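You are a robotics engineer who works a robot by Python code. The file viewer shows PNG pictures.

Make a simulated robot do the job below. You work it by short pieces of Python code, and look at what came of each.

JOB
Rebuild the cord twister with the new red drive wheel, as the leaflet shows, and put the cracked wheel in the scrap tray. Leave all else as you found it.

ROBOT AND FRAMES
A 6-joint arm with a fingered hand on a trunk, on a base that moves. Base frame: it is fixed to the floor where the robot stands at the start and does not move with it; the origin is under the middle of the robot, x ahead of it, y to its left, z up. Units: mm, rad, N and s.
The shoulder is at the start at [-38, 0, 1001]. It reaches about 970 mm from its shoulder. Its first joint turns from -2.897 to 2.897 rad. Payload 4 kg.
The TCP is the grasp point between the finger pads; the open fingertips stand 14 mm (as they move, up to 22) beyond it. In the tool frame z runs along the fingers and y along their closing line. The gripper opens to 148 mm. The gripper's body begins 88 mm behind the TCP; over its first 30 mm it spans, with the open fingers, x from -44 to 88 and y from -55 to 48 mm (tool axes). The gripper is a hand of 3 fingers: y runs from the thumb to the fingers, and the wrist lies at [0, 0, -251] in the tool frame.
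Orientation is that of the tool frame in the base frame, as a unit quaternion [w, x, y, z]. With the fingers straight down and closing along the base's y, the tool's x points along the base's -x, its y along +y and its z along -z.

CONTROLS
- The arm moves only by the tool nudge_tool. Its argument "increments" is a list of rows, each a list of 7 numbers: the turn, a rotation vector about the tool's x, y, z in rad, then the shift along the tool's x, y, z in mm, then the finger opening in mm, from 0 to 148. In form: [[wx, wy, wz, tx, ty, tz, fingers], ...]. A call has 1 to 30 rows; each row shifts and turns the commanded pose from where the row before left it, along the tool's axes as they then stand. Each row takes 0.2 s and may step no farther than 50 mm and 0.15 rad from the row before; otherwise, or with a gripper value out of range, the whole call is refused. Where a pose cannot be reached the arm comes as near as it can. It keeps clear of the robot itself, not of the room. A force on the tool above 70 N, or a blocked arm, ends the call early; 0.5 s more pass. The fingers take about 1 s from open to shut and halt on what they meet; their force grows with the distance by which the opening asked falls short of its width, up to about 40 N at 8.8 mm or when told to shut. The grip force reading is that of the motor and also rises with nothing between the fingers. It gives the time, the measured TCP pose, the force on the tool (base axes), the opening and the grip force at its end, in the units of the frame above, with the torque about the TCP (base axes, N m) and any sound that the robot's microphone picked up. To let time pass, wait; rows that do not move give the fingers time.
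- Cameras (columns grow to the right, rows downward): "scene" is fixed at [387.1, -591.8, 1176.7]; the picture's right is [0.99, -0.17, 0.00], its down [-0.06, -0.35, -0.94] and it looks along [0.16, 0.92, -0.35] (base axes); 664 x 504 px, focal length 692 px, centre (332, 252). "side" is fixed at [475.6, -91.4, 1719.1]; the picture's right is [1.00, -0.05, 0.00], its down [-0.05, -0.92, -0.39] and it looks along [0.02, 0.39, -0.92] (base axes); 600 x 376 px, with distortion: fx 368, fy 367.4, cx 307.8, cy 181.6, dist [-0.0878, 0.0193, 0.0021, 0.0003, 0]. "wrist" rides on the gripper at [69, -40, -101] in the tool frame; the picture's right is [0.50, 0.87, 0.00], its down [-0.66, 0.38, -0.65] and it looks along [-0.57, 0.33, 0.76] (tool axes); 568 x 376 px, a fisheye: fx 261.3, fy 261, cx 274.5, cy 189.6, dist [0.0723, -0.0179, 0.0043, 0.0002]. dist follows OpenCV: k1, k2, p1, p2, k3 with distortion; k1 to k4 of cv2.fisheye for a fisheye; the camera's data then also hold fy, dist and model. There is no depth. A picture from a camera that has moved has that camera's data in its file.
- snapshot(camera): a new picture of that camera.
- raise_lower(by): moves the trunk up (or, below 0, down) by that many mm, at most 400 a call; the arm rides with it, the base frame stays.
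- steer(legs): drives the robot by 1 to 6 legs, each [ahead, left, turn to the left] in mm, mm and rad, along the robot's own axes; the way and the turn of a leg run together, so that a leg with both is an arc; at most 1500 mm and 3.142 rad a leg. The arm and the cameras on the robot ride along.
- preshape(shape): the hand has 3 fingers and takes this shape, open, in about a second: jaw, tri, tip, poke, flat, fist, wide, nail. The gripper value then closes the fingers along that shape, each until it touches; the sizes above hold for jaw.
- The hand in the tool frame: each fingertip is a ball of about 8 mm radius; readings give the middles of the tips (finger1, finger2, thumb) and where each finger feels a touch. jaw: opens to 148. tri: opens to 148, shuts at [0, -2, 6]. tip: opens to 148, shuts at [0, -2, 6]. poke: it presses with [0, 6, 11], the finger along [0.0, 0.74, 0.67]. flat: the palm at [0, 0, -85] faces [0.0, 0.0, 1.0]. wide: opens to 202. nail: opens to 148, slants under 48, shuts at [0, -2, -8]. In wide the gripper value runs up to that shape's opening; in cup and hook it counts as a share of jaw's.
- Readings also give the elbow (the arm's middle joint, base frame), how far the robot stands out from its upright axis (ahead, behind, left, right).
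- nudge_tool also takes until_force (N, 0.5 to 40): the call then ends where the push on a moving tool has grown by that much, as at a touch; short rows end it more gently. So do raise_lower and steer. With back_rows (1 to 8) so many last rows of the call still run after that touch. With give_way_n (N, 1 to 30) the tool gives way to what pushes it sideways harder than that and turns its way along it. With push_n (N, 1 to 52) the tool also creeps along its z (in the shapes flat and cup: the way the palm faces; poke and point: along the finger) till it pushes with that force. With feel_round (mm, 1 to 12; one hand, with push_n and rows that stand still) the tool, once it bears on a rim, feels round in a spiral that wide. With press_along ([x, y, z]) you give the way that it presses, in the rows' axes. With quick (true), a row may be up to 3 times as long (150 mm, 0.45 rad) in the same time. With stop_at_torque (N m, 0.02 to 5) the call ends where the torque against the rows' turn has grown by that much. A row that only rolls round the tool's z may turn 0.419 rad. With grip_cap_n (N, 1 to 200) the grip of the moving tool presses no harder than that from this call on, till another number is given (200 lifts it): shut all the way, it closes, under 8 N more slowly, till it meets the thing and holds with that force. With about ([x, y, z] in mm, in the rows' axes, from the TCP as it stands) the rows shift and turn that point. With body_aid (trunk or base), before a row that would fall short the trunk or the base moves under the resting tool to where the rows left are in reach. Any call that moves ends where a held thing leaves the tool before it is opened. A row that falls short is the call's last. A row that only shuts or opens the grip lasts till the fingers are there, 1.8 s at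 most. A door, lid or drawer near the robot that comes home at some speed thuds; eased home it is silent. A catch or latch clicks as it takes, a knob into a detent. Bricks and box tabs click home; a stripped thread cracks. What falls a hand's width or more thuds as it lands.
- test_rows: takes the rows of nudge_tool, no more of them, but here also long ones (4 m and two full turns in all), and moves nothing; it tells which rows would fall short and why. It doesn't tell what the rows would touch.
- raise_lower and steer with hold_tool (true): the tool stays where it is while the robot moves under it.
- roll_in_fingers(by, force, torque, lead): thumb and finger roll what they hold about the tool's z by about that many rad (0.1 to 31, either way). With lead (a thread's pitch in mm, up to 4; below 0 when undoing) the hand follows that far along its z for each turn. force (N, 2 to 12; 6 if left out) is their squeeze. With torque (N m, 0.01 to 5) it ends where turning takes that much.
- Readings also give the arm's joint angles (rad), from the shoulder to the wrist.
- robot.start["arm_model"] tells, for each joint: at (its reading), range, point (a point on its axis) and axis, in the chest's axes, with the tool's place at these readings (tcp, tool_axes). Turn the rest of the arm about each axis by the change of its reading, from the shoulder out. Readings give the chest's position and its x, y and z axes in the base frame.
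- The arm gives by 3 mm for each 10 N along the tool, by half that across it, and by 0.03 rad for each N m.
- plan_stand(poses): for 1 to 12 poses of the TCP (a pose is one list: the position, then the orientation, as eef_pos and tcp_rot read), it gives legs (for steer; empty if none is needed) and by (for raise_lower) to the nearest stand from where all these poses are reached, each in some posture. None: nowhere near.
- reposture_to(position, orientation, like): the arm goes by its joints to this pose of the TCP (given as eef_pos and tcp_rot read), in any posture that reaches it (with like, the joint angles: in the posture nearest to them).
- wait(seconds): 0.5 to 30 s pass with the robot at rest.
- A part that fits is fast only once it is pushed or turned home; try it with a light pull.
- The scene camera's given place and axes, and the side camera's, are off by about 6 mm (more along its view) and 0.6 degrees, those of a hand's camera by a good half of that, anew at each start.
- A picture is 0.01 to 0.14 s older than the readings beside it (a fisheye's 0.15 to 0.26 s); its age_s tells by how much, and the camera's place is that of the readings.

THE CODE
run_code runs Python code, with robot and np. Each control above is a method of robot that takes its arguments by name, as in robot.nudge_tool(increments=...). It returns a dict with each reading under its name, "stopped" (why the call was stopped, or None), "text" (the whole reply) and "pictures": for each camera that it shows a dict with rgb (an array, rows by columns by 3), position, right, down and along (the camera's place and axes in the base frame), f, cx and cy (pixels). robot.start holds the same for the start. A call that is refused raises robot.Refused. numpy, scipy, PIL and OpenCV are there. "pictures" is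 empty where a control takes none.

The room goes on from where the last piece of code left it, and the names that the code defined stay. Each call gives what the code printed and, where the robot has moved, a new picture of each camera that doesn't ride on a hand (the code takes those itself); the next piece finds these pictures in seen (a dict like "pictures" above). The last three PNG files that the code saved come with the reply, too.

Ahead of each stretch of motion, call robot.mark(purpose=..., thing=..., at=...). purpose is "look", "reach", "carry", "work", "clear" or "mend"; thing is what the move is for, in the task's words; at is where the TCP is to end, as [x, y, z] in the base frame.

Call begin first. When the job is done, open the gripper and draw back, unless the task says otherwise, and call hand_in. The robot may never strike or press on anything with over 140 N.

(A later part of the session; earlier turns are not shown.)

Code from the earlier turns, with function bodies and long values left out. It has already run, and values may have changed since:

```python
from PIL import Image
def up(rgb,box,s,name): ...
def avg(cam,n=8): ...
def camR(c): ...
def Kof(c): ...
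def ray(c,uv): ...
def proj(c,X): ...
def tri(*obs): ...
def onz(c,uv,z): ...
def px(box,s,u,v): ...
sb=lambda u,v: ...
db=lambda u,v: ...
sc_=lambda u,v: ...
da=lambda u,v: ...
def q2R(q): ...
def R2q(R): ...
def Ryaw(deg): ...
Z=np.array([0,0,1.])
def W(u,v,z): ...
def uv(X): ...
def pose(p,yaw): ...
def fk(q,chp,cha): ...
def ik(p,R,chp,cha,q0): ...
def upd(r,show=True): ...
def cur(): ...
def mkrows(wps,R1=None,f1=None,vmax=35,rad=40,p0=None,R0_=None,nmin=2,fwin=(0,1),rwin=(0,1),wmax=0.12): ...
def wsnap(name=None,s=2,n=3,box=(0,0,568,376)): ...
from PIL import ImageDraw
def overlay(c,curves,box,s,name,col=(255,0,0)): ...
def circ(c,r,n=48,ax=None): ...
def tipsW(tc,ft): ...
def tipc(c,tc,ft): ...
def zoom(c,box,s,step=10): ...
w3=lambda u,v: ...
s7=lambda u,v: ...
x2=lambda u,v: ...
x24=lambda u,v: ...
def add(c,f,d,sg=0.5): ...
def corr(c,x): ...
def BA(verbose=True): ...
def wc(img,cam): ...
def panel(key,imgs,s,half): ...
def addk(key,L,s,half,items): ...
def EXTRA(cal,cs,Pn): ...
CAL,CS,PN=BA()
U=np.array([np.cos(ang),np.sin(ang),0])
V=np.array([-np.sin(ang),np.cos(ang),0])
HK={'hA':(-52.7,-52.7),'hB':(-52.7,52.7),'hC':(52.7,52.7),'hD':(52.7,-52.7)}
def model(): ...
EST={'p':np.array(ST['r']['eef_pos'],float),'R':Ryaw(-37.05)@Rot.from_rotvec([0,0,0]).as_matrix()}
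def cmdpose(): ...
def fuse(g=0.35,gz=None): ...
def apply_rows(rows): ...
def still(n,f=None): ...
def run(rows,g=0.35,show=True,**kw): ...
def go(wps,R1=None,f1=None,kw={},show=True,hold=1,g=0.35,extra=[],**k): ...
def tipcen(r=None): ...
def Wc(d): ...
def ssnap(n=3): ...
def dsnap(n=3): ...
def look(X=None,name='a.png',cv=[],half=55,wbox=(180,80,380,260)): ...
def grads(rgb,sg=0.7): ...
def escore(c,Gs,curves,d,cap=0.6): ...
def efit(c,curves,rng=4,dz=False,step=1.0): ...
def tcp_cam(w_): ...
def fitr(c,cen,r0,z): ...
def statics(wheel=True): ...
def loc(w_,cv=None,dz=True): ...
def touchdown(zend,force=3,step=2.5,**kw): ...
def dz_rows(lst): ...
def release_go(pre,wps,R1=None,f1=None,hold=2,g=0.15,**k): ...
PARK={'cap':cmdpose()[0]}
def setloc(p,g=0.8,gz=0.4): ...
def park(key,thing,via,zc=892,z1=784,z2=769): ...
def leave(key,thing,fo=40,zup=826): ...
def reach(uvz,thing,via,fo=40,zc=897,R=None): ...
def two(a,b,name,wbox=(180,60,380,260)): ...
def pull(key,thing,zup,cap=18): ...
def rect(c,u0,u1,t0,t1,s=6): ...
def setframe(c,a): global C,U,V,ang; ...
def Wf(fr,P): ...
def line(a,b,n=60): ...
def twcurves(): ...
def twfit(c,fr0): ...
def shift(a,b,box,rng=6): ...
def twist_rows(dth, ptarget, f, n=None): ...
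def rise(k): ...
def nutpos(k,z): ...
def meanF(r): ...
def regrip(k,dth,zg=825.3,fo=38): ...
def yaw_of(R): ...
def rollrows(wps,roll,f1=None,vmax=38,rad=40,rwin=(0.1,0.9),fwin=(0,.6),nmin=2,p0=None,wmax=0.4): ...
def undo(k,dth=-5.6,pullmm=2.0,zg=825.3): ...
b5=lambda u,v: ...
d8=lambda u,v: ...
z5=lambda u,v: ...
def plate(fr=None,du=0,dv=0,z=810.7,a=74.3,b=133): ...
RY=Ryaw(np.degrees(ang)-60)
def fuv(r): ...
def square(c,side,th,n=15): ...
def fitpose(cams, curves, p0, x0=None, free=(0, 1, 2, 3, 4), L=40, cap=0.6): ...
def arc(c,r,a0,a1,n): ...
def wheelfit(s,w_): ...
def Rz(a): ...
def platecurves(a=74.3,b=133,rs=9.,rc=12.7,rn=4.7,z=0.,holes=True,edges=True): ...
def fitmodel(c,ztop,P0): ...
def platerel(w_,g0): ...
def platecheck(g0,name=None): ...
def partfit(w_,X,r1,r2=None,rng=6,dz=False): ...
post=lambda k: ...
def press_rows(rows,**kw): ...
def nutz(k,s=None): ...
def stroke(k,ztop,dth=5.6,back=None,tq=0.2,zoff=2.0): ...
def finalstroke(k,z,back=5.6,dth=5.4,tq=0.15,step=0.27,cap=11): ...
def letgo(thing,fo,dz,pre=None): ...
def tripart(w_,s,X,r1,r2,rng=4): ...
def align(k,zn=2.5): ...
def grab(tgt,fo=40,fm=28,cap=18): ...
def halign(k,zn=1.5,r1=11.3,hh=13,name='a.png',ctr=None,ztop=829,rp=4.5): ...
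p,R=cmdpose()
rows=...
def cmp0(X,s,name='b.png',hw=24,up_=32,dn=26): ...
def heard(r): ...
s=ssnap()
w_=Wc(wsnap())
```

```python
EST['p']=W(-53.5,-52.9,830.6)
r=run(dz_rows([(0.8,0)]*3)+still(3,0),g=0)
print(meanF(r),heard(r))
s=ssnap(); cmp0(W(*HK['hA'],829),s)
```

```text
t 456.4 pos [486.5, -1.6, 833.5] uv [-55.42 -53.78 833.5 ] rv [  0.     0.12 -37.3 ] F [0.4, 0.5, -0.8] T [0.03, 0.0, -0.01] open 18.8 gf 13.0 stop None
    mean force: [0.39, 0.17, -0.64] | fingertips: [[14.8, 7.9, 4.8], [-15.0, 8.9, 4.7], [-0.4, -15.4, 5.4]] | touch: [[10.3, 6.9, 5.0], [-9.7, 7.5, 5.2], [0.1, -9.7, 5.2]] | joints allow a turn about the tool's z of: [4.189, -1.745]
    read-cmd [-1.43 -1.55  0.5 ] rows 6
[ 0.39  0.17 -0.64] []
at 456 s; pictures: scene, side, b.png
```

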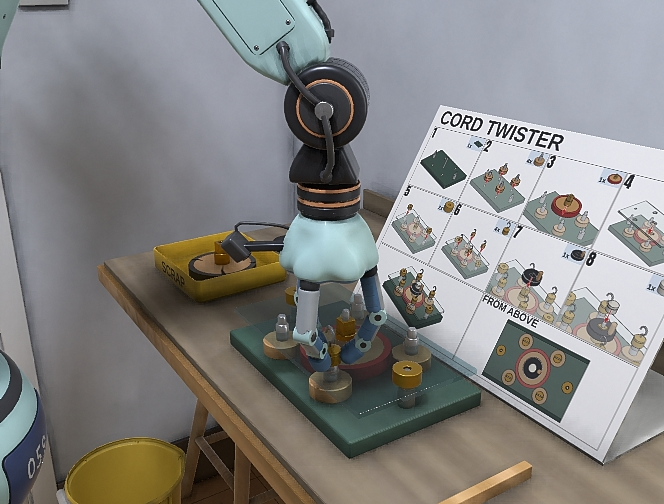

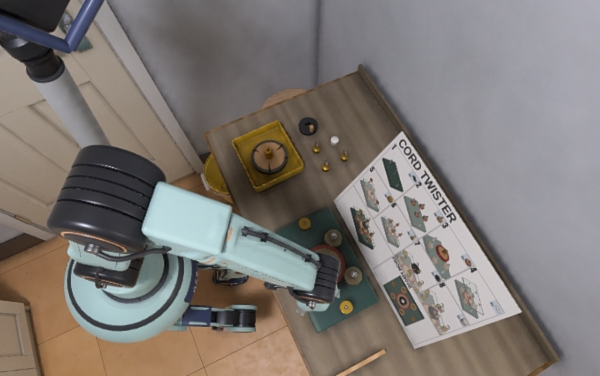

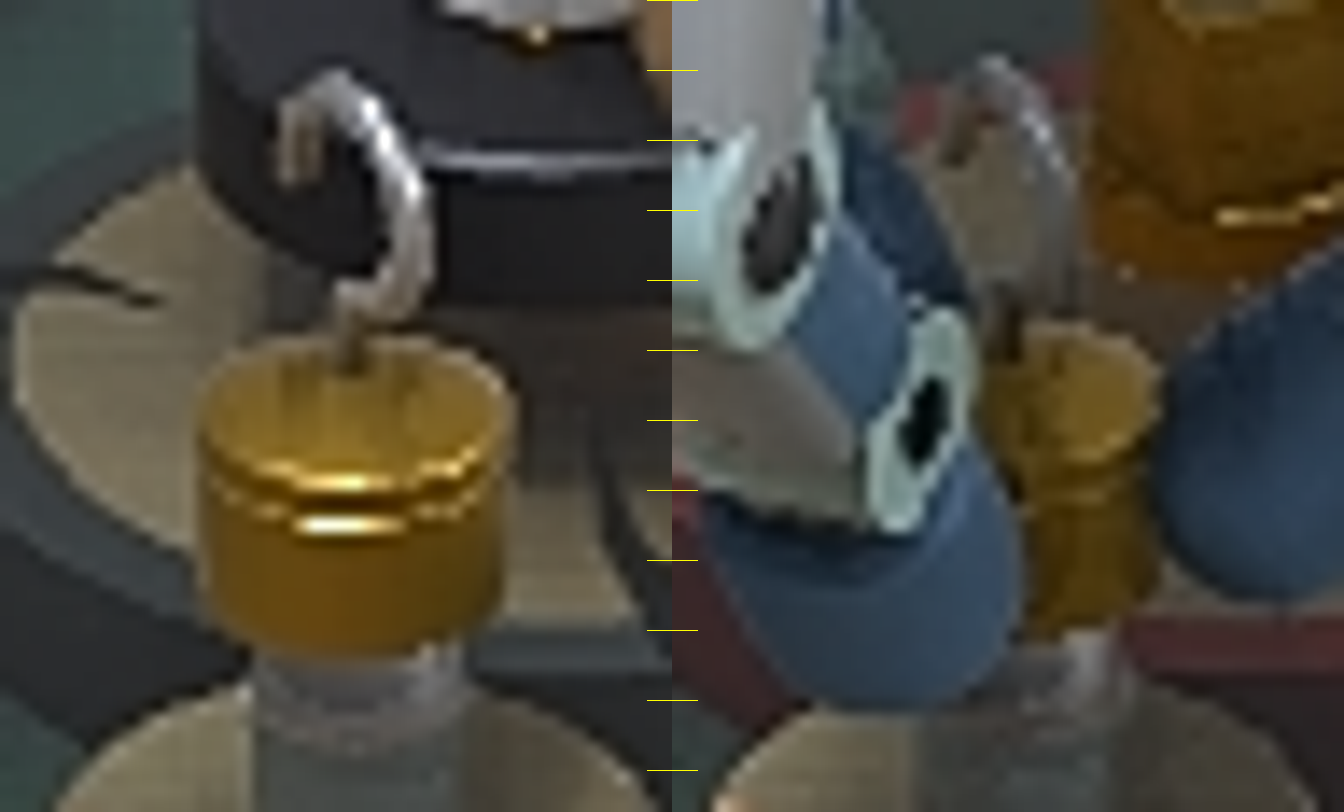

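```python
s_up=s
def letgo2(thing,fo,zto,down=1.2):
    p,R=cmdpose(); t=np.array([p[0],p[1],zto]); robot.mark(purpose='clear',thing=thing,at=t.tolist())
    return release_go([(-down,0),(0,fo-12),(0,fo)],[t],None,fo,hold=0,g=0,vmax=25)
letgo2('hook',38,874)
print({k:uv(PARK[k]) for k in ['hB','hC','hD','cap','crank']})
q=uv(PARK['hB'])+np.array([2,2,0])
robot.mark(purpose='reach',thing='hook',at=W(q[0],q[1],777).tolist())
r=go([W(-48,-42,892),W(60,190,892),W(q[0],q[1],875),W(q[0],q[1],802)],RY,40,vmax=38,rad=[15,80,40],g=0,hold=3)
w_=Wc(wsnap()); rel,cv=partfit(w_,W(q[0],q[1],776.5),11.3,None,dz=False)
s,w_=look(W(q[0],q[1],790),'a.png',cv); cmp0(W(*HK['hA'],822),s,dn=45)
dsk=[circ(W(*HK['hA'],798),22,80),circ(W(*HK['hA'],784),22,80)]
m=proj(s,W(*HK['hA'],790))[0].astype(int); print(shift(s,s_up,(m[0]-24,m[1]-5,m[0]+24,m[1]+14),3))
```

```text
t 458.5 pos [487.4, 0.3, 874.2] uv [-53.85 -52.37 874.2 ] rv [  0.     0.12 -37.3 ] F [-0.2, 0.3, -0.6] T [0.02, -0.02, -0.02] open 39.0 gf 0.0 stop None
    fingertips: [[23.3, 14.3, 5.9], [-23.5, 13.1, 6.1], [0.2, -26.2, 5.6]] | joints allow a turn about the tool's z of: [4.189, -1.745]
    read-cmd [-0.53  0.35  0.2 ] rows 5
{'hB': array([131.3, 248.9, 777.3]), 'hC': array([193.32, 253.62, 776.8 ]), 'hD': array([132.69, 311.92, 777.5 ]), 'cap': array([194.58, 315.25, 774.4 ]), 'crank': array([144.9 , 392.98, 776.1 ])}
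t 461.7 pos [539.0, 352.1, 803.2] uv [129.62 252.2  803.2 ] rv [  0.     0.12 -37.3 ] F [-0.7, -0.2, 0.1] T [-0.01, -0.01, 0.03] open 41.4 gf 0.0 stop None
    mean force: [-0.02, 0.31, -0.03] | fingertips: [[23.4, 13.8, 6.4], [-24.3, 14.6, 5.2], [-0.6, -27.8, 6.3]] | joints allow a turn about the tool's z of: [3.142, -2.618]
    read-cmd [-3.9  -0.23  1.2 ] rows 16
part [131.7  249.54 776.5 ] score 0.89 rel uv [ -0.59  -2.56 -24.28] tool [-1.97 -1.78 24.28] tcpcam [132.29 252.1  800.78] cmd [133.3 250.9 802. ]
(array([-0.54, -0.56]), np.float64(0.7095463275909424))
at 462 s; pictures: scene, side, a.png, b.png
```

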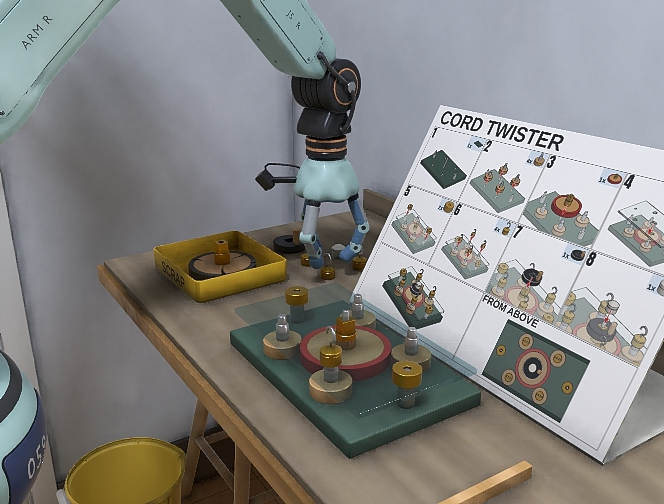

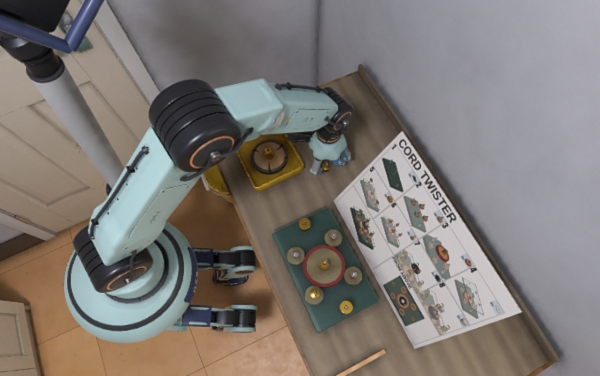

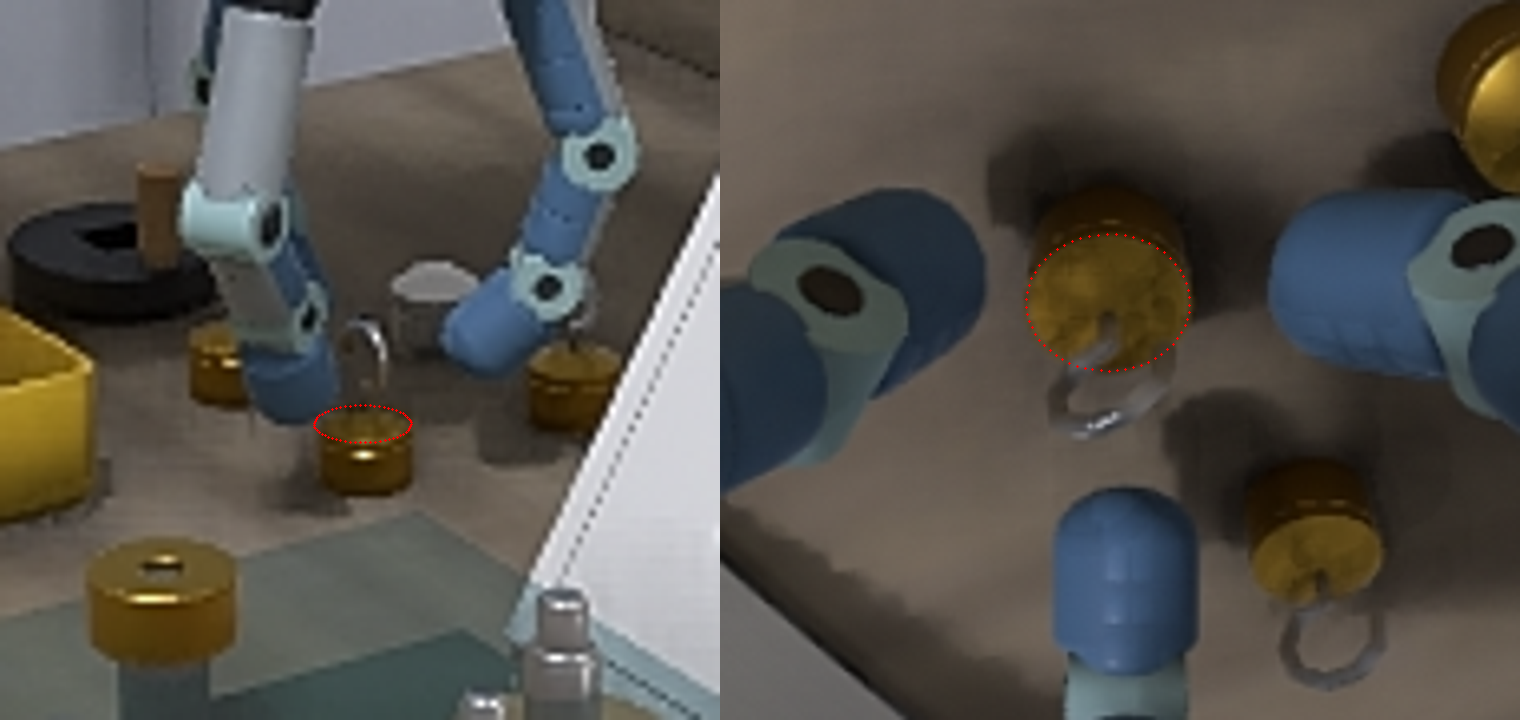

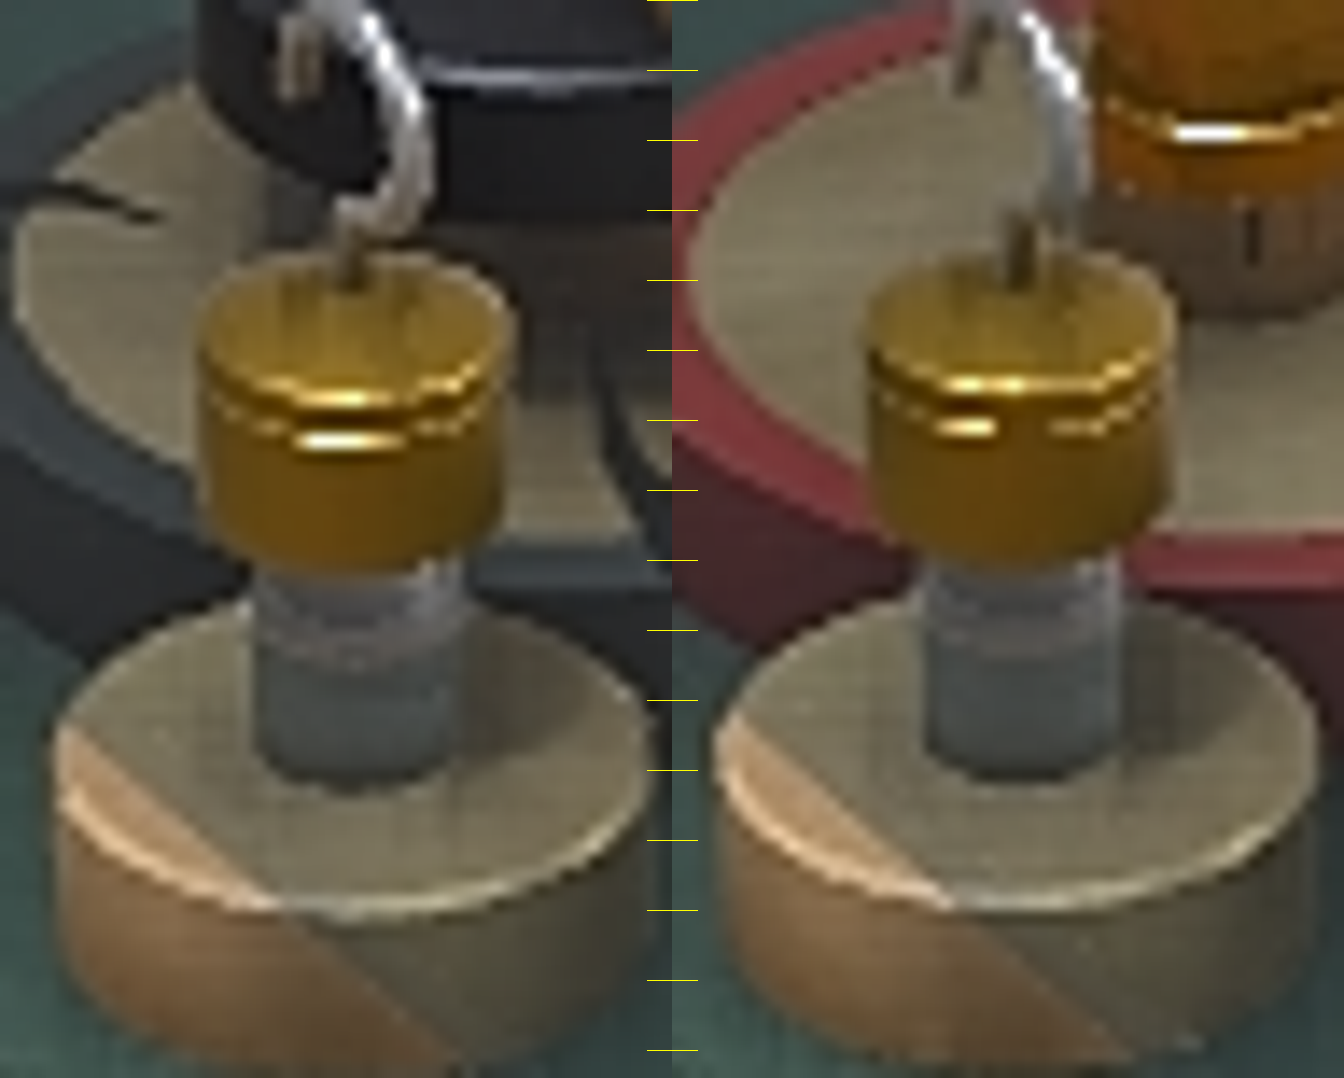

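```python
p,R=cmdpose()
r=grab(p+np.r_[rel[:2]*0.9,rel[2]+0.4])
w_=Wc(wsnap()); rel2,cv=partfit(w_,tcp_cam(w_)[0],11.3,None,dz=True,rng=2); print(tipcen())
def carry(thing,via,ctr,zh,zend,off=(-0.7,-0.5),zc=884):
    q=uv(cmdpose()[0]); robot.mark(purpose='carry',thing=thing,at=W(*ctr,zend).tolist())
    a,b=ctr[0]+off[0],ctr[1]+off[1]
    p,R=cmdpose(); rows,f=mkrows([W(q[0],q[1],zc-10)]+[W(x,y,zc) for x,y in via]+[W(a,b,zc),W(a,b,zh+6)],RY,0,p0=p,R0_=R,vmax=37,rad=[45]+[70]*len(via)+[22])
    rows+=[[0,0,0,0,0,d,0.] for d in (2.5,2,1.5)]+still(3,0)
    return run(rows,g=0)
if len(r.get('touch',[]))==3 and r['opening']>15:
    r=carry('hook',[(70,195)],HK['hB'],845,832)
    s,w_,pl,Y=halign('hB',zn=-1)
```

```text
t 464.5 pos [542.4, 348.8, 779.0] uv [131.48 247.84 779.  ] rv [  0.     0.12 -37.3 ] F [-0.4, -0.6, -0.1] T [-0.01, -0.01, 0.0] open 28.7 gf 18.0 stop None
    mean force: [0.07, 0.21, 0.0] | fingertips: [[14.3, 8.2, 3.0], [-15.3, 7.4, 3.4], [0.2, -17.5, 3.8]] | touch: [[9.1, 4.9, 2.1], [-10.1, 5.7, 2.1], [-0.2, -11.8, 3.1]] | joints allow a turn about the tool's z of: [3.142, -2.618]
    read-cmd [-0.9  -1.2   0.88] rows 10
part [132.41 246.73 775.42] score 0.81 rel uv [ 1.43 -1.27 -2.77] tool [-1.82  0.6   2.77] tcpcam [130.98 248.   778.19] cmd [132.77 248.6  778.12]
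(array([-0.28, -0.52, 16.99]), array([131.16, 247.35, 775.6 ]))
t 468.2 pos [445.4, 94.5, 844.4] uv [-56.21  50.74 844.4 ] rv [  0.     0.12 -37.3 ] F [0.2, -0.4, -0.1] T [0.0, 0.0, 0.02] open 28.2 gf 18.3 stop None
    mean force: [0.14, -0.2, -0.8] | fingertips: [[13.1, 8.5, 2.5], [-15.3, 7.4, 3.4], [0.2, -17.5, 3.8]] | touch: [[9.1, 6.4, 3.3], [-10.8, 4.8, 3.6], [0.2, -12.4, 3.8]] | joints allow a turn about the tool's z of: [3.84, -2.094]
    read-cmd [-2.03 -2.43 -0.6 ] rows 18
   loc [-54.16  51.83 843.39] score 0.62 read [-56.21  50.74 844.4 ] cam [-55.69  51.16 842.52] cmd [-53.4  52.2 845. ]
part(wrist,z fixed) [-54.89  51.57 844.39] 0.74 with scene [-53.73  50.96 842.79] 0.75 err [-1.03 -1.74]
at 468 s; pictures: scene, side, a.png
```

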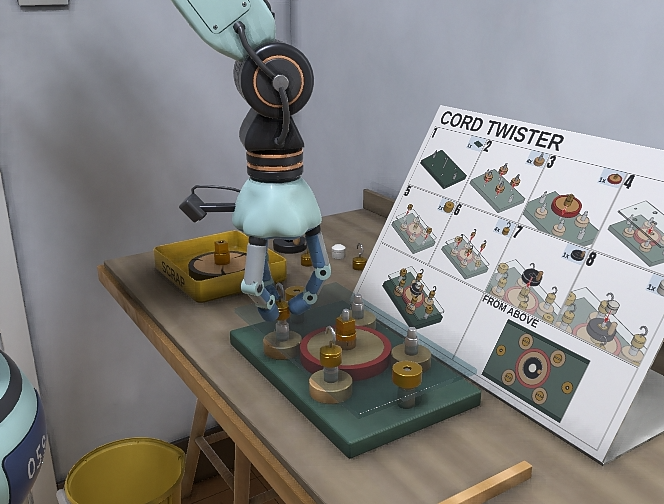

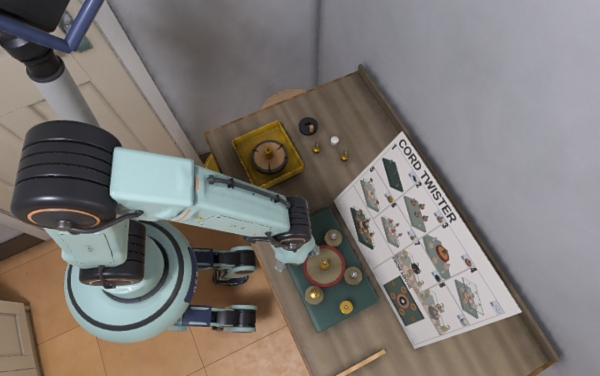

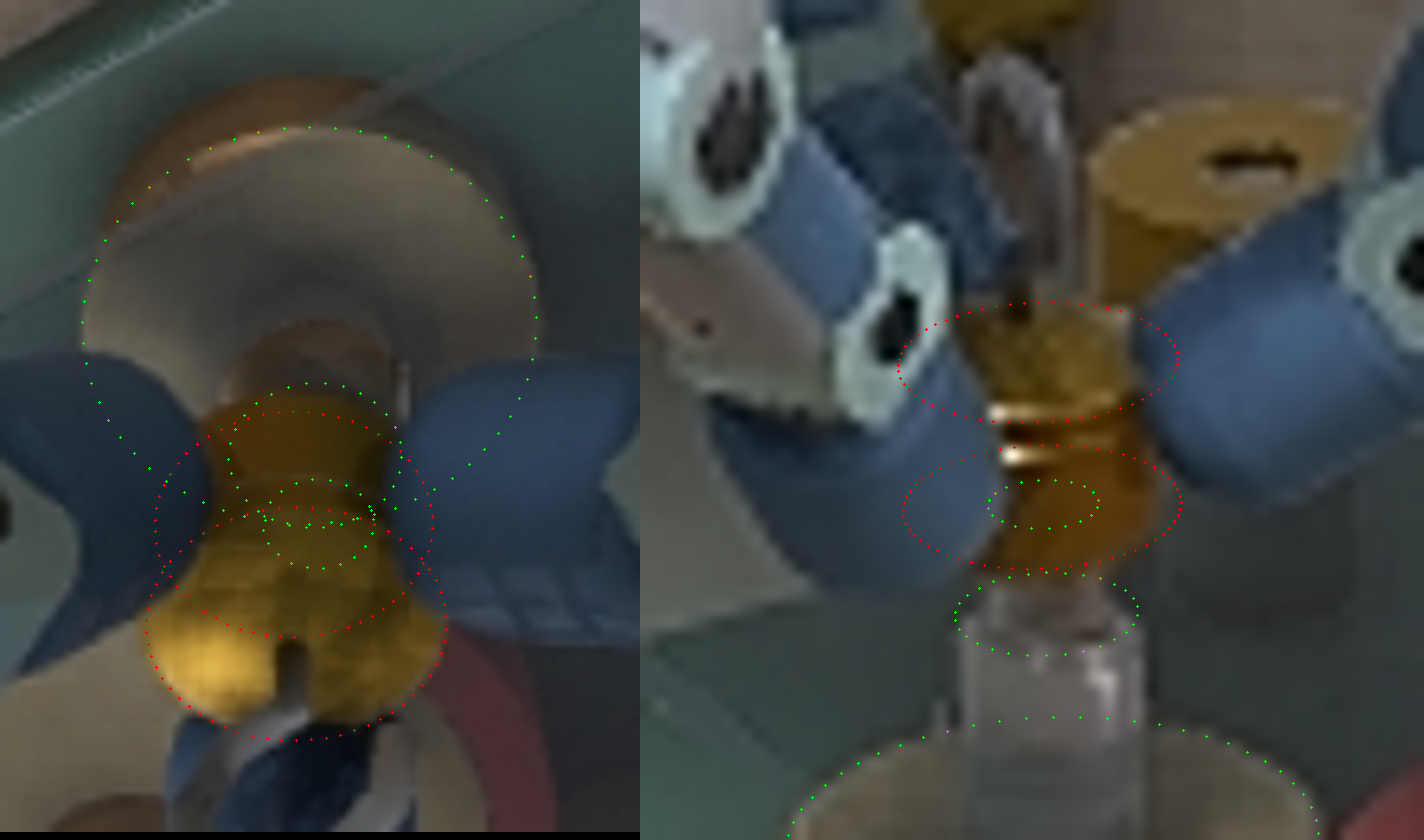

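```python
p,R=cmdpose()
r=go([p+1.7*U+1.1*V+0.3*Z],None,0,vmax=3,g=0,hold=2)
s,w_,pl,Y=halign('hB',zn=0.5)
```

```text
t 469.1 pos [448.1, 96.1, 845.5] uv [-53.1   51.17 845.5 ] rv [  0.     0.12 -37.3 ] F [0.3, 0.3, -1.2] T [0.03, 0.0, 0.02] open 28.2 gf 17.9 stop None
    mean force: [-0.1, 0.09, -0.22] | fingertips: [[13.1, 8.5, 2.5], [-15.3, 7.4, 3.4], [0.2, -17.5, 3.8]] | touch: [[9.0, 5.8, 3.4], [-11.0, 6.2, 2.7], [0.4, -11.8, 4.1]] | joints allow a turn about the tool's z of: [3.84, -2.094]
    read-cmd [-0.47 -2.5   0.2 ] rows 4
   loc [-51.92  52.58 844.35] score 0.61 read [-53.1   51.17 845.5 ] cam [-52.96  52.18 845.43] cmd [-51.7  53.3 845.3]
part(wrist,z fixed) [-51.62  51.77 843.85] 0.77 with scene [-52.49  52.23 845.05] 0.72 err [ 0.21 -0.47]
at 469 s; pictures: scene, side, a.png
```

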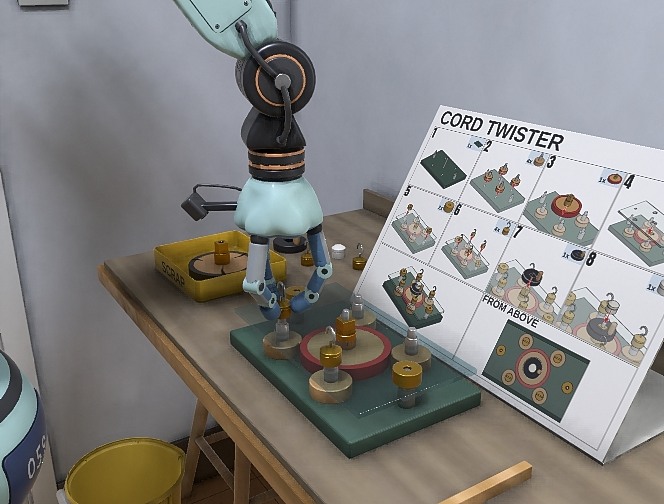

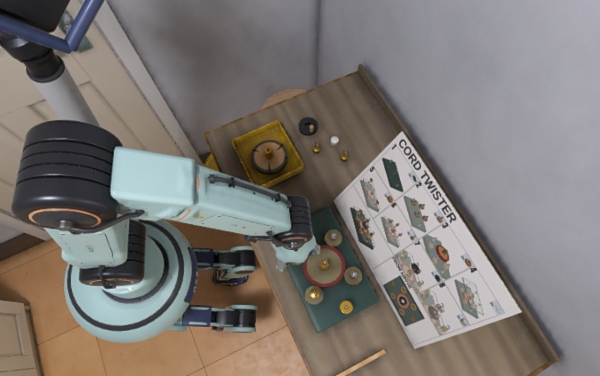

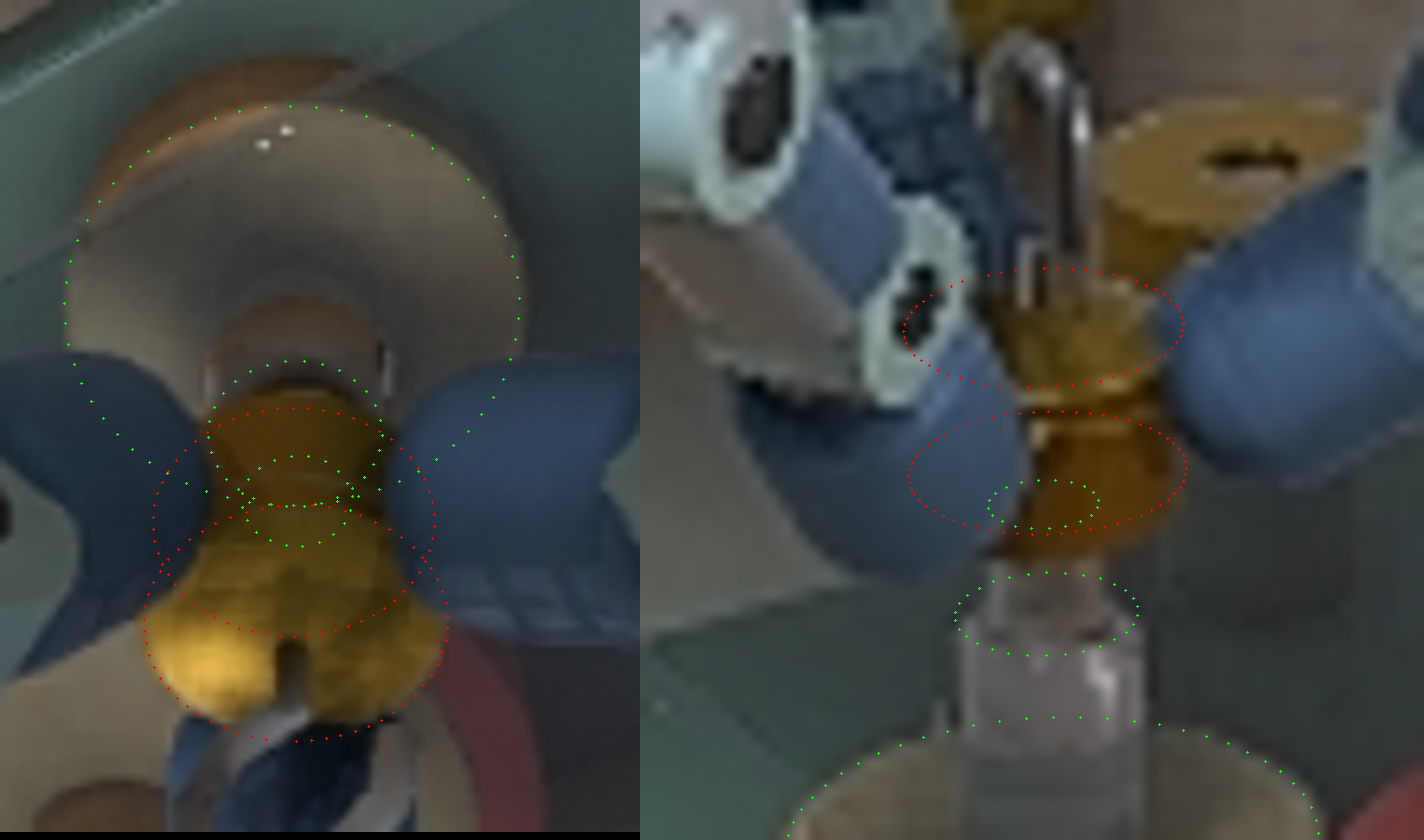

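```python
def presshome(thing,ctr,zend,sh=(0,0),n=11,force=10,step=1.6):
    robot.mark(purpose='work',thing=thing,at=W(*ctr,zend).tolist())
    p,R=cmdpose()
    rows=[[0,0,0,*map(float,R.T@(sh[0]*U+sh[1]*V-0.8*Z)),0.]]+[[0,0,0,*map(float,R.T@(-step*Z)),0.] for i in range(n)]
    r=press_rows(rows,until_force=force)
    if r['stopped']: EST['p'][2]=cur()[0][2]-1.0
    return r
r=presshome('hook',HK['hB'],833,(0,0.1),n=11)
s,w_,pl,Y=halign('hB',zn=0.5); cmp0(W(*HK['hB'],822),s,dn=40); s_dn=s
```

```text
t 472.0 pos [446.9, 99.4, 833.9] uv [-52.93  54.68 833.9 ] rv [  0.    0.  -37.3] F [1.0, 0.4, 2.4] T [0.0, -0.02, -0.02] open 28.3 gf 18.1 stop stopped in row 12: the force on the tool changed by as much as was asked; the commanded pose now lies on the row's line, as far along as the tool got
    fingertips: [[13.1, 8.5, 2.5], [-13.9, 7.3, 3.5], [0.2, -17.5, 3.8]] | touch: [[8.4, 4.5, 3.0], [-10.1, 4.9, 2.7], [0.2, -11.6, 3.1]] | joints allow a turn about the tool's z of: [3.84, -2.094] | heard: snap | stopped in row 12: the force on the tool changed by as much as was asked; the commanded pose now lies on the row's line, as far along as the tool got
   loc [-50.8   53.05 832.52] score 0.59 read [-52.93  54.68 833.9 ] cam [-51.76  53.65 833.24] cmd [-51.7  53.4 832.9]
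part(wrist,z fixed) [-50.56  52.26 832.02] 0.78 with scene [-51.42  52.71 833.22] 0.73 err [1.28 0.01]
at 472 s; pictures: scene, side, a.png, b.png
```

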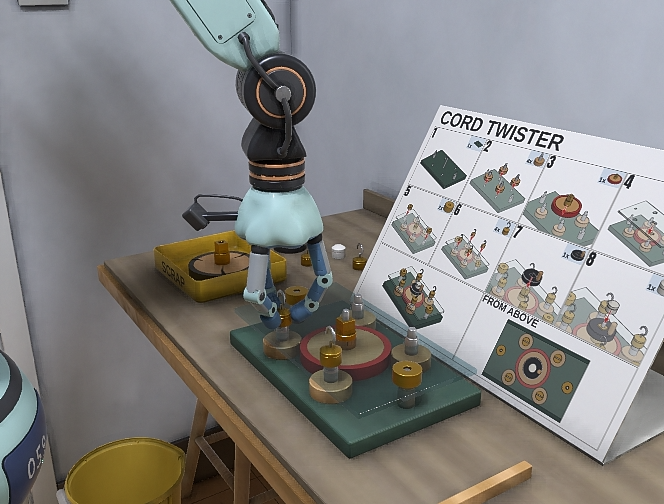

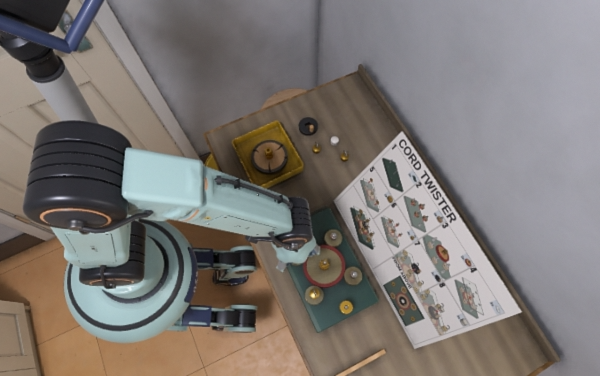

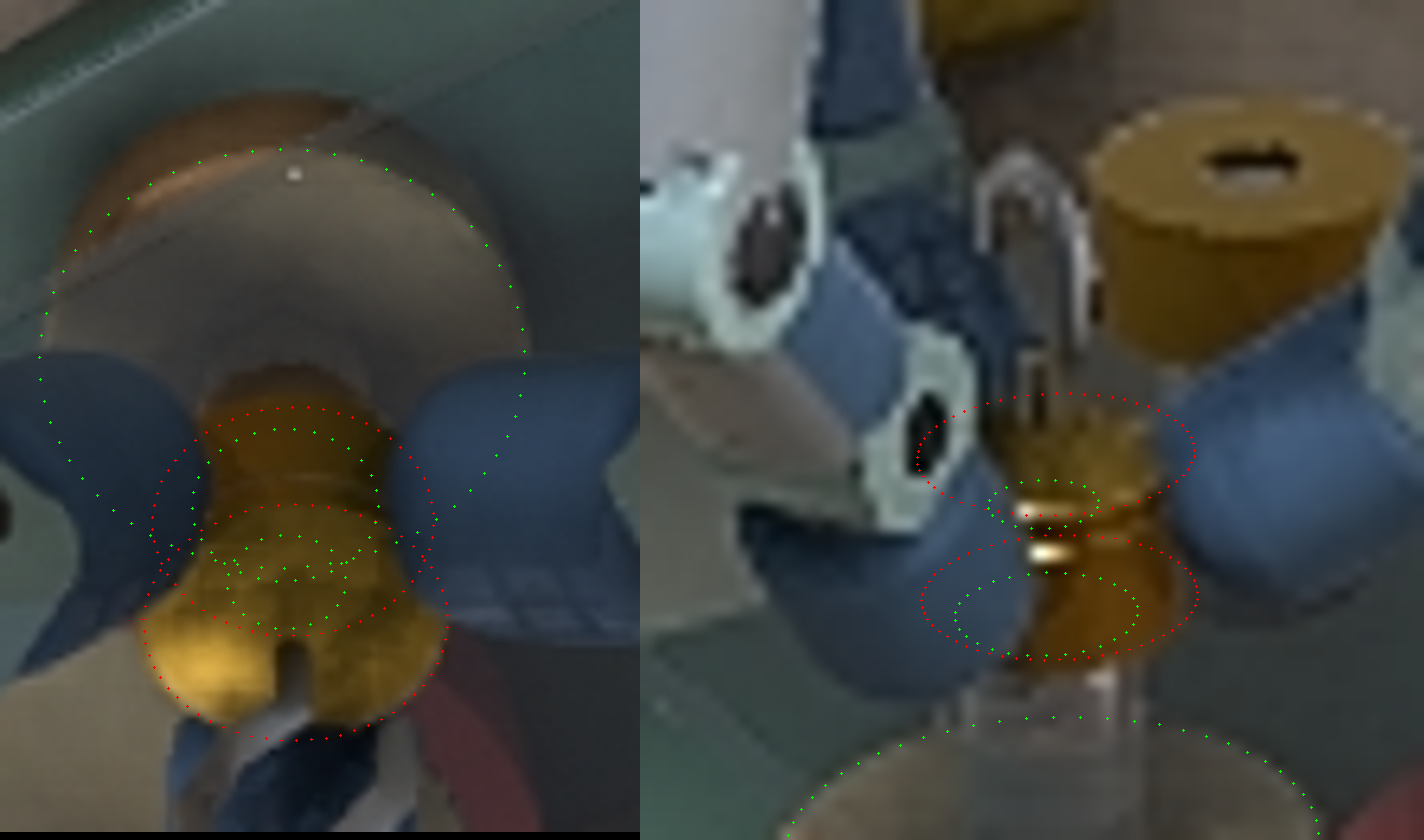

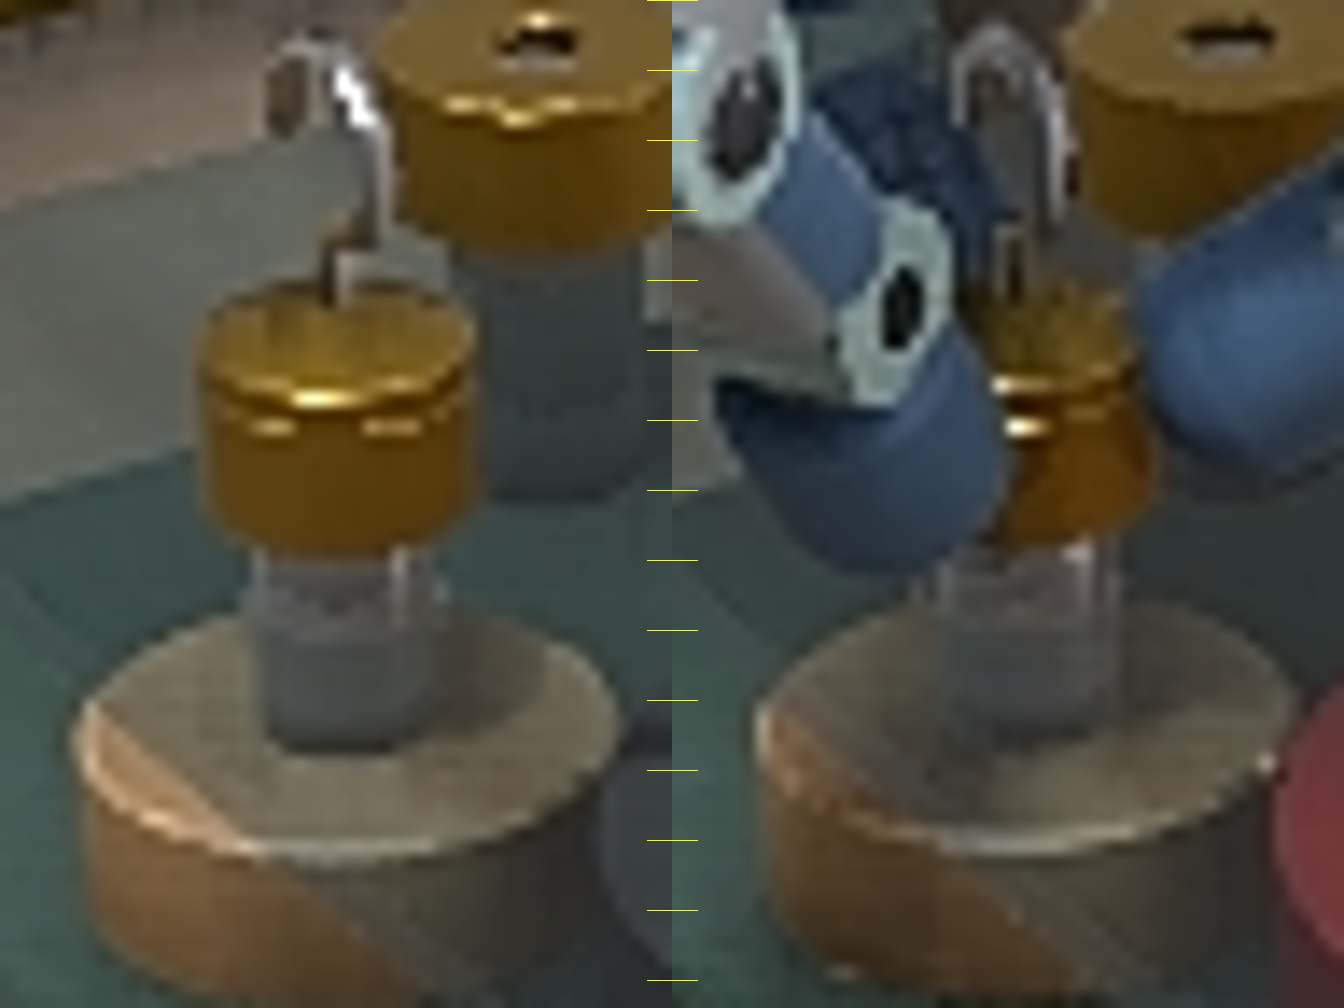

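```python
def pullcheck(k,s_dn,up_=3.3):
    r=run(dz_rows([(up_/3,0)]*3)+still(2,0),g=0,show=False)
    s=ssnap(); m=proj(s,W(*HK[k],790))[0].astype(int); sh=shift(s_dn,s,(m[0]-20,m[1]-3,m[0]+20,m[1]+13),4)
    print('pull F',meanF(r),heard(r),'spindle moved px',sh)
    return (not heard(r)) and sh[0][1]<-0.5
EST['p'][2]=832.0
ok=pullcheck('hB',s_dn)
def nextpart(thing,q,via,fo=40,zt=776.5,r1=11.3,zh=802):
    p=uv(cmdpose()[0]); robot.mark(purpose='reach',thing=thing,at=W(q[0],q[1],777).tolist())
    d=np.array(via[0])-p[:2]; d=d/np.linalg.norm(d)*10
    r=go([W(p[0]+d[0],p[1]+d[1],892)]+[W(a,b,892) for a,b in via]+[W(q[0],q[1],875),W(q[0],q[1],zh)],RY,fo,vmax=38,rad=[15]+[80]*len(via)+[40],g=0,hold=3)
    w_=Wc(wsnap()); rel,cv=partfit(w_,W(q[0],q[1],zt),r1,None,dz=False)
    s,w_=look(W(q[0],q[1],790),'a.png',cv); return s,w_,rel
if ok:
    letgo2('hook',38,874,down=2.4)
    s,w_,rel=nextpart('hook',uv(PARK['hD'])+np.array([1,0,0]),[(50,200)])
    cmp0(W(*HK['hB'],822),s,dn=40)
```

```text
pull F [ 0.15 -0.04 -0.77] [] spindle moved px (array([-0.28, -0.76]), np.float64(0.9473463296890259))
t 475.2 pos [446.1, 99.3, 874.7] uv [-53.71  54.9  874.7 ] rv [  0.    0.  -37.3] F [0.1, 0.1, -0.9] T [0.01, 0.02, 0.0] open 37.6 gf 0.0 stop None
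    fingertips: [[23.3, 11.9, 6.4], [-22.4, 12.9, 5.5], [-0.2, -25.8, 6.0]] | joints allow a turn about the tool's z of: [3.84, -2.094]
    read-cmd [-2.43  0.6   0.7 ] rows 5
t 478.2 pos [519.1, 409.5, 800.9] uv [133.43 312.83 800.9 ] rv [  0.     0.12 -37.3 ] F [0.4, 0.9, 0.3] T [0.01, 0.02, -0.02] open 39.6 gf 0.0 stop None
    mean force: [0.11, 0.05, -0.13] | fingertips: [[24.3, 13.6, 5.7], [-23.6, 14.0, 5.9], [-0.2, -27.6, 6.5]] | joints allow a turn about the tool's z of: [3.142, -2.793]
    read-cmd [-0.59  0.74 -1.1 ] rows 15
part [133.22 313.33 776.5 ] score 0.9 rel uv [ -0.08   0.67 -25.55] tool [ 0.57  0.28 25.56] tcpcam [133.3  312.66 802.05] cmd [133.69 311.92 802.  ]
at 478 s; pictures: scene, side, a.png, b.png
```

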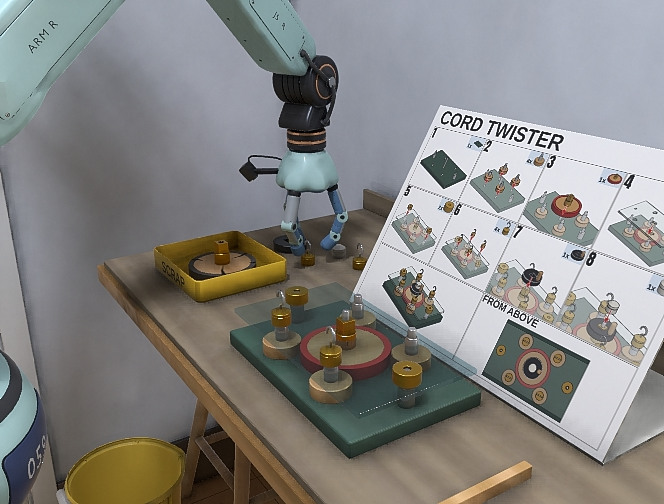

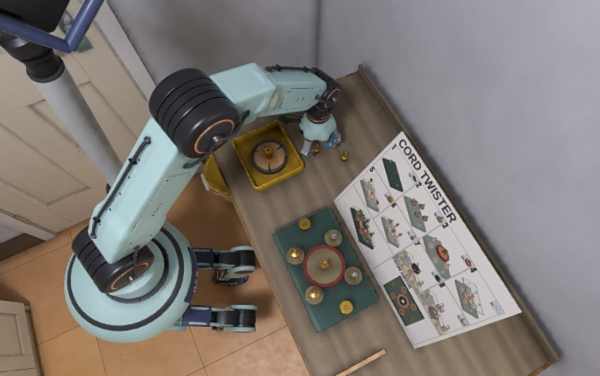

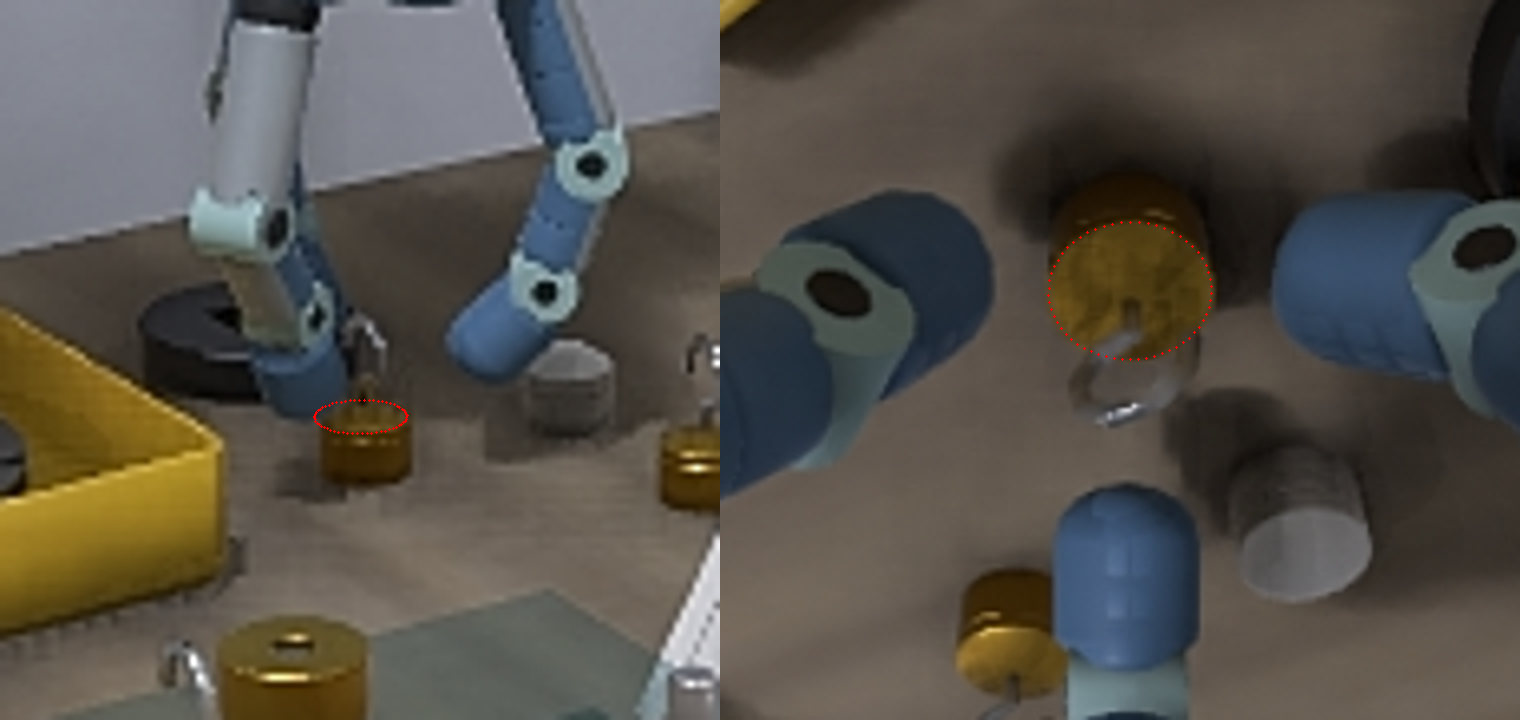

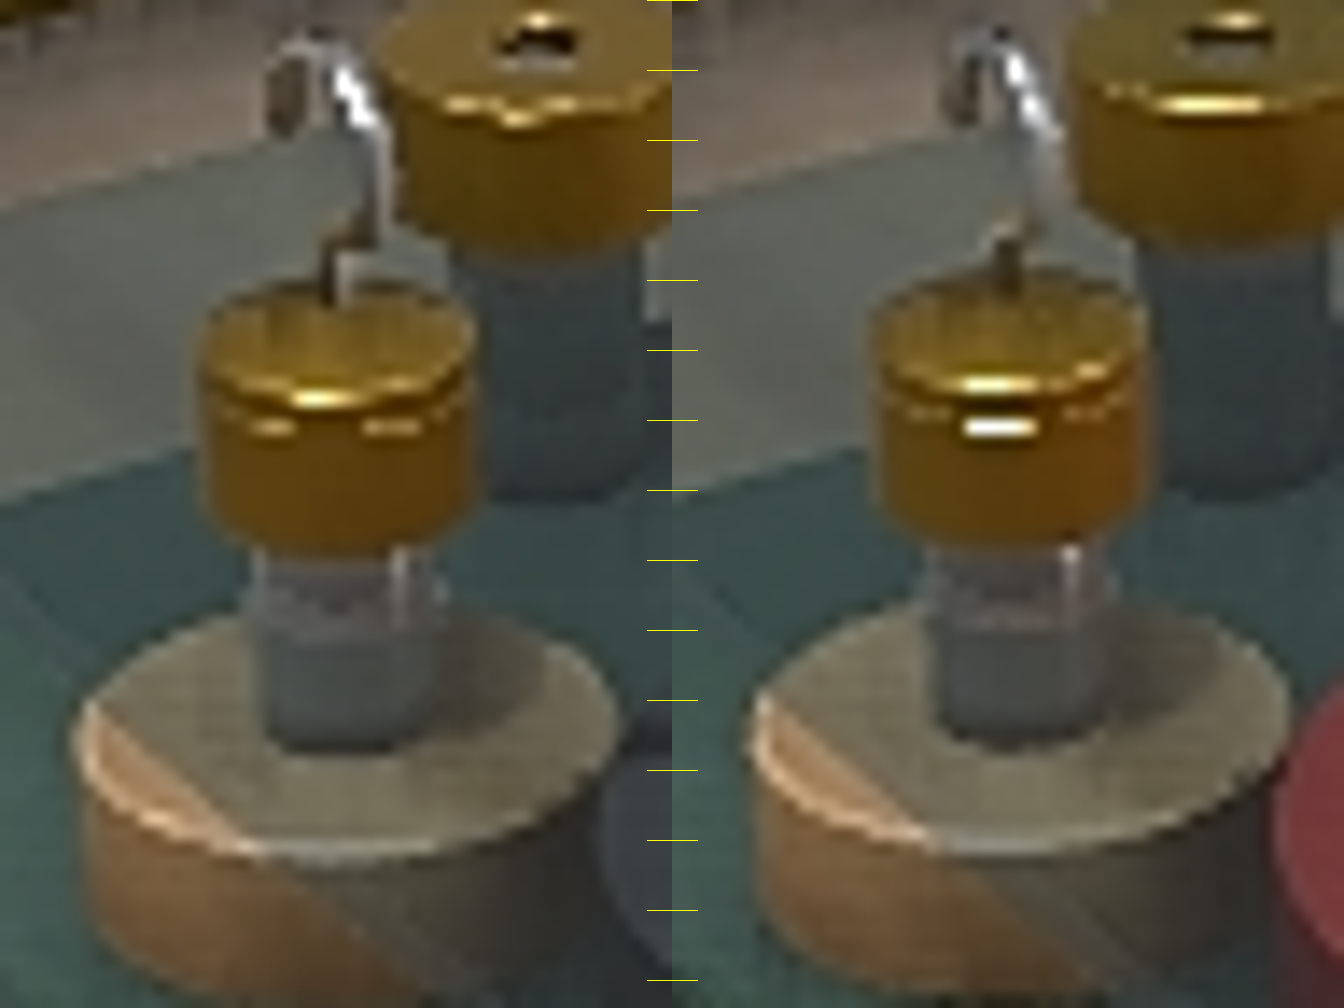

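```python
p,R=cmdpose()
r=grab(p+np.r_[rel[:2]*0.9,rel[2]+0.4])
w_=Wc(wsnap()); rel2,cv=partfit(w_,tcp_cam(w_)[0],11.3,None,dz=True,rng=2); print(tipcen())
if len(r.get('touch',[]))==3 and r['opening']>15:
    r=carry('hook',[(62,200)],HK['hD'],846,832,off=(-0.4,0.2))
    s,w_,pl,Y=halign('hD',zn=-0.5)
```

```text
t 480.8 pos [517.7, 408.8, 776.5] uv [131.87 312.73 776.5 ] rv [  0.     0.12 -37.3 ] F [-0.2, 0.0, 0.3] T [0.01, 0.01, 0.01] open 27.6 gf 17.6 stop None
    mean force: [0.08, 0.03, 0.18] | fingertips: [[15.3, 8.6, 3.7], [-14.7, 7.1, 3.4], [1.0, -16.9, 2.6]] | touch: [[10.4, 5.3, 2.4], [-8.9, 5.3, 2.4], [-0.8, -10.7, 3.3]] | joints allow a turn about the tool's z of: [3.142, -2.793]
    read-cmd [-1.69 -0.49 -0.35] rows 10
part [131.64 312.82 778.35] score 0.91 rel uv [-0.67  1.14  1.9 ] tool [ 1.32 -0.01 -1.9 ] tcpcam [132.31 311.68 776.44] cmd [133.62 312.52 776.85]
(array([ 0.69,  0.03, 16.94]), array([131.55, 313.35, 773.27]))
t 485.1 pos [585.0, 41.4, 846.3] uv [ 52.05 -52.16 846.3 ] rv [  0.     0.12 -37.3 ] F [0.9, 0.8, -0.3] T [-0.01, 0.02, -0.05] open 27.5 gf 17.5 stop None
    mean force: [0.08, 0.38, -0.55] | fingertips: [[14.3, 8.2, 3.4], [-12.7, 7.0, 2.8], [-0.8, -15.6, 3.5]] | touch: [[9.7, 5.8, 3.3], [-8.6, 6.7, 3.4], [-0.1, -11.2, 2.6]] | joints allow a turn about the tool's z of: [4.014, -1.92]
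    read-cmd [-0.36  0.22  0.3 ] rows 21
   loc [ 52.19 -52.44 845.99] score 0.47 read [ 52.05 -52.16 846.3 ] cam [ 51.62 -51.63 844.65] cmd [ 52.3 -52.5 846. ]
part(wrist,z fixed) [ 52.98 -51.99 846.49] 0.95 with scene [ 51.74 -51.36 848.19] 0.72 err [-0.96  1.34]
at 485 s; pictures: scene, side, a.png
```

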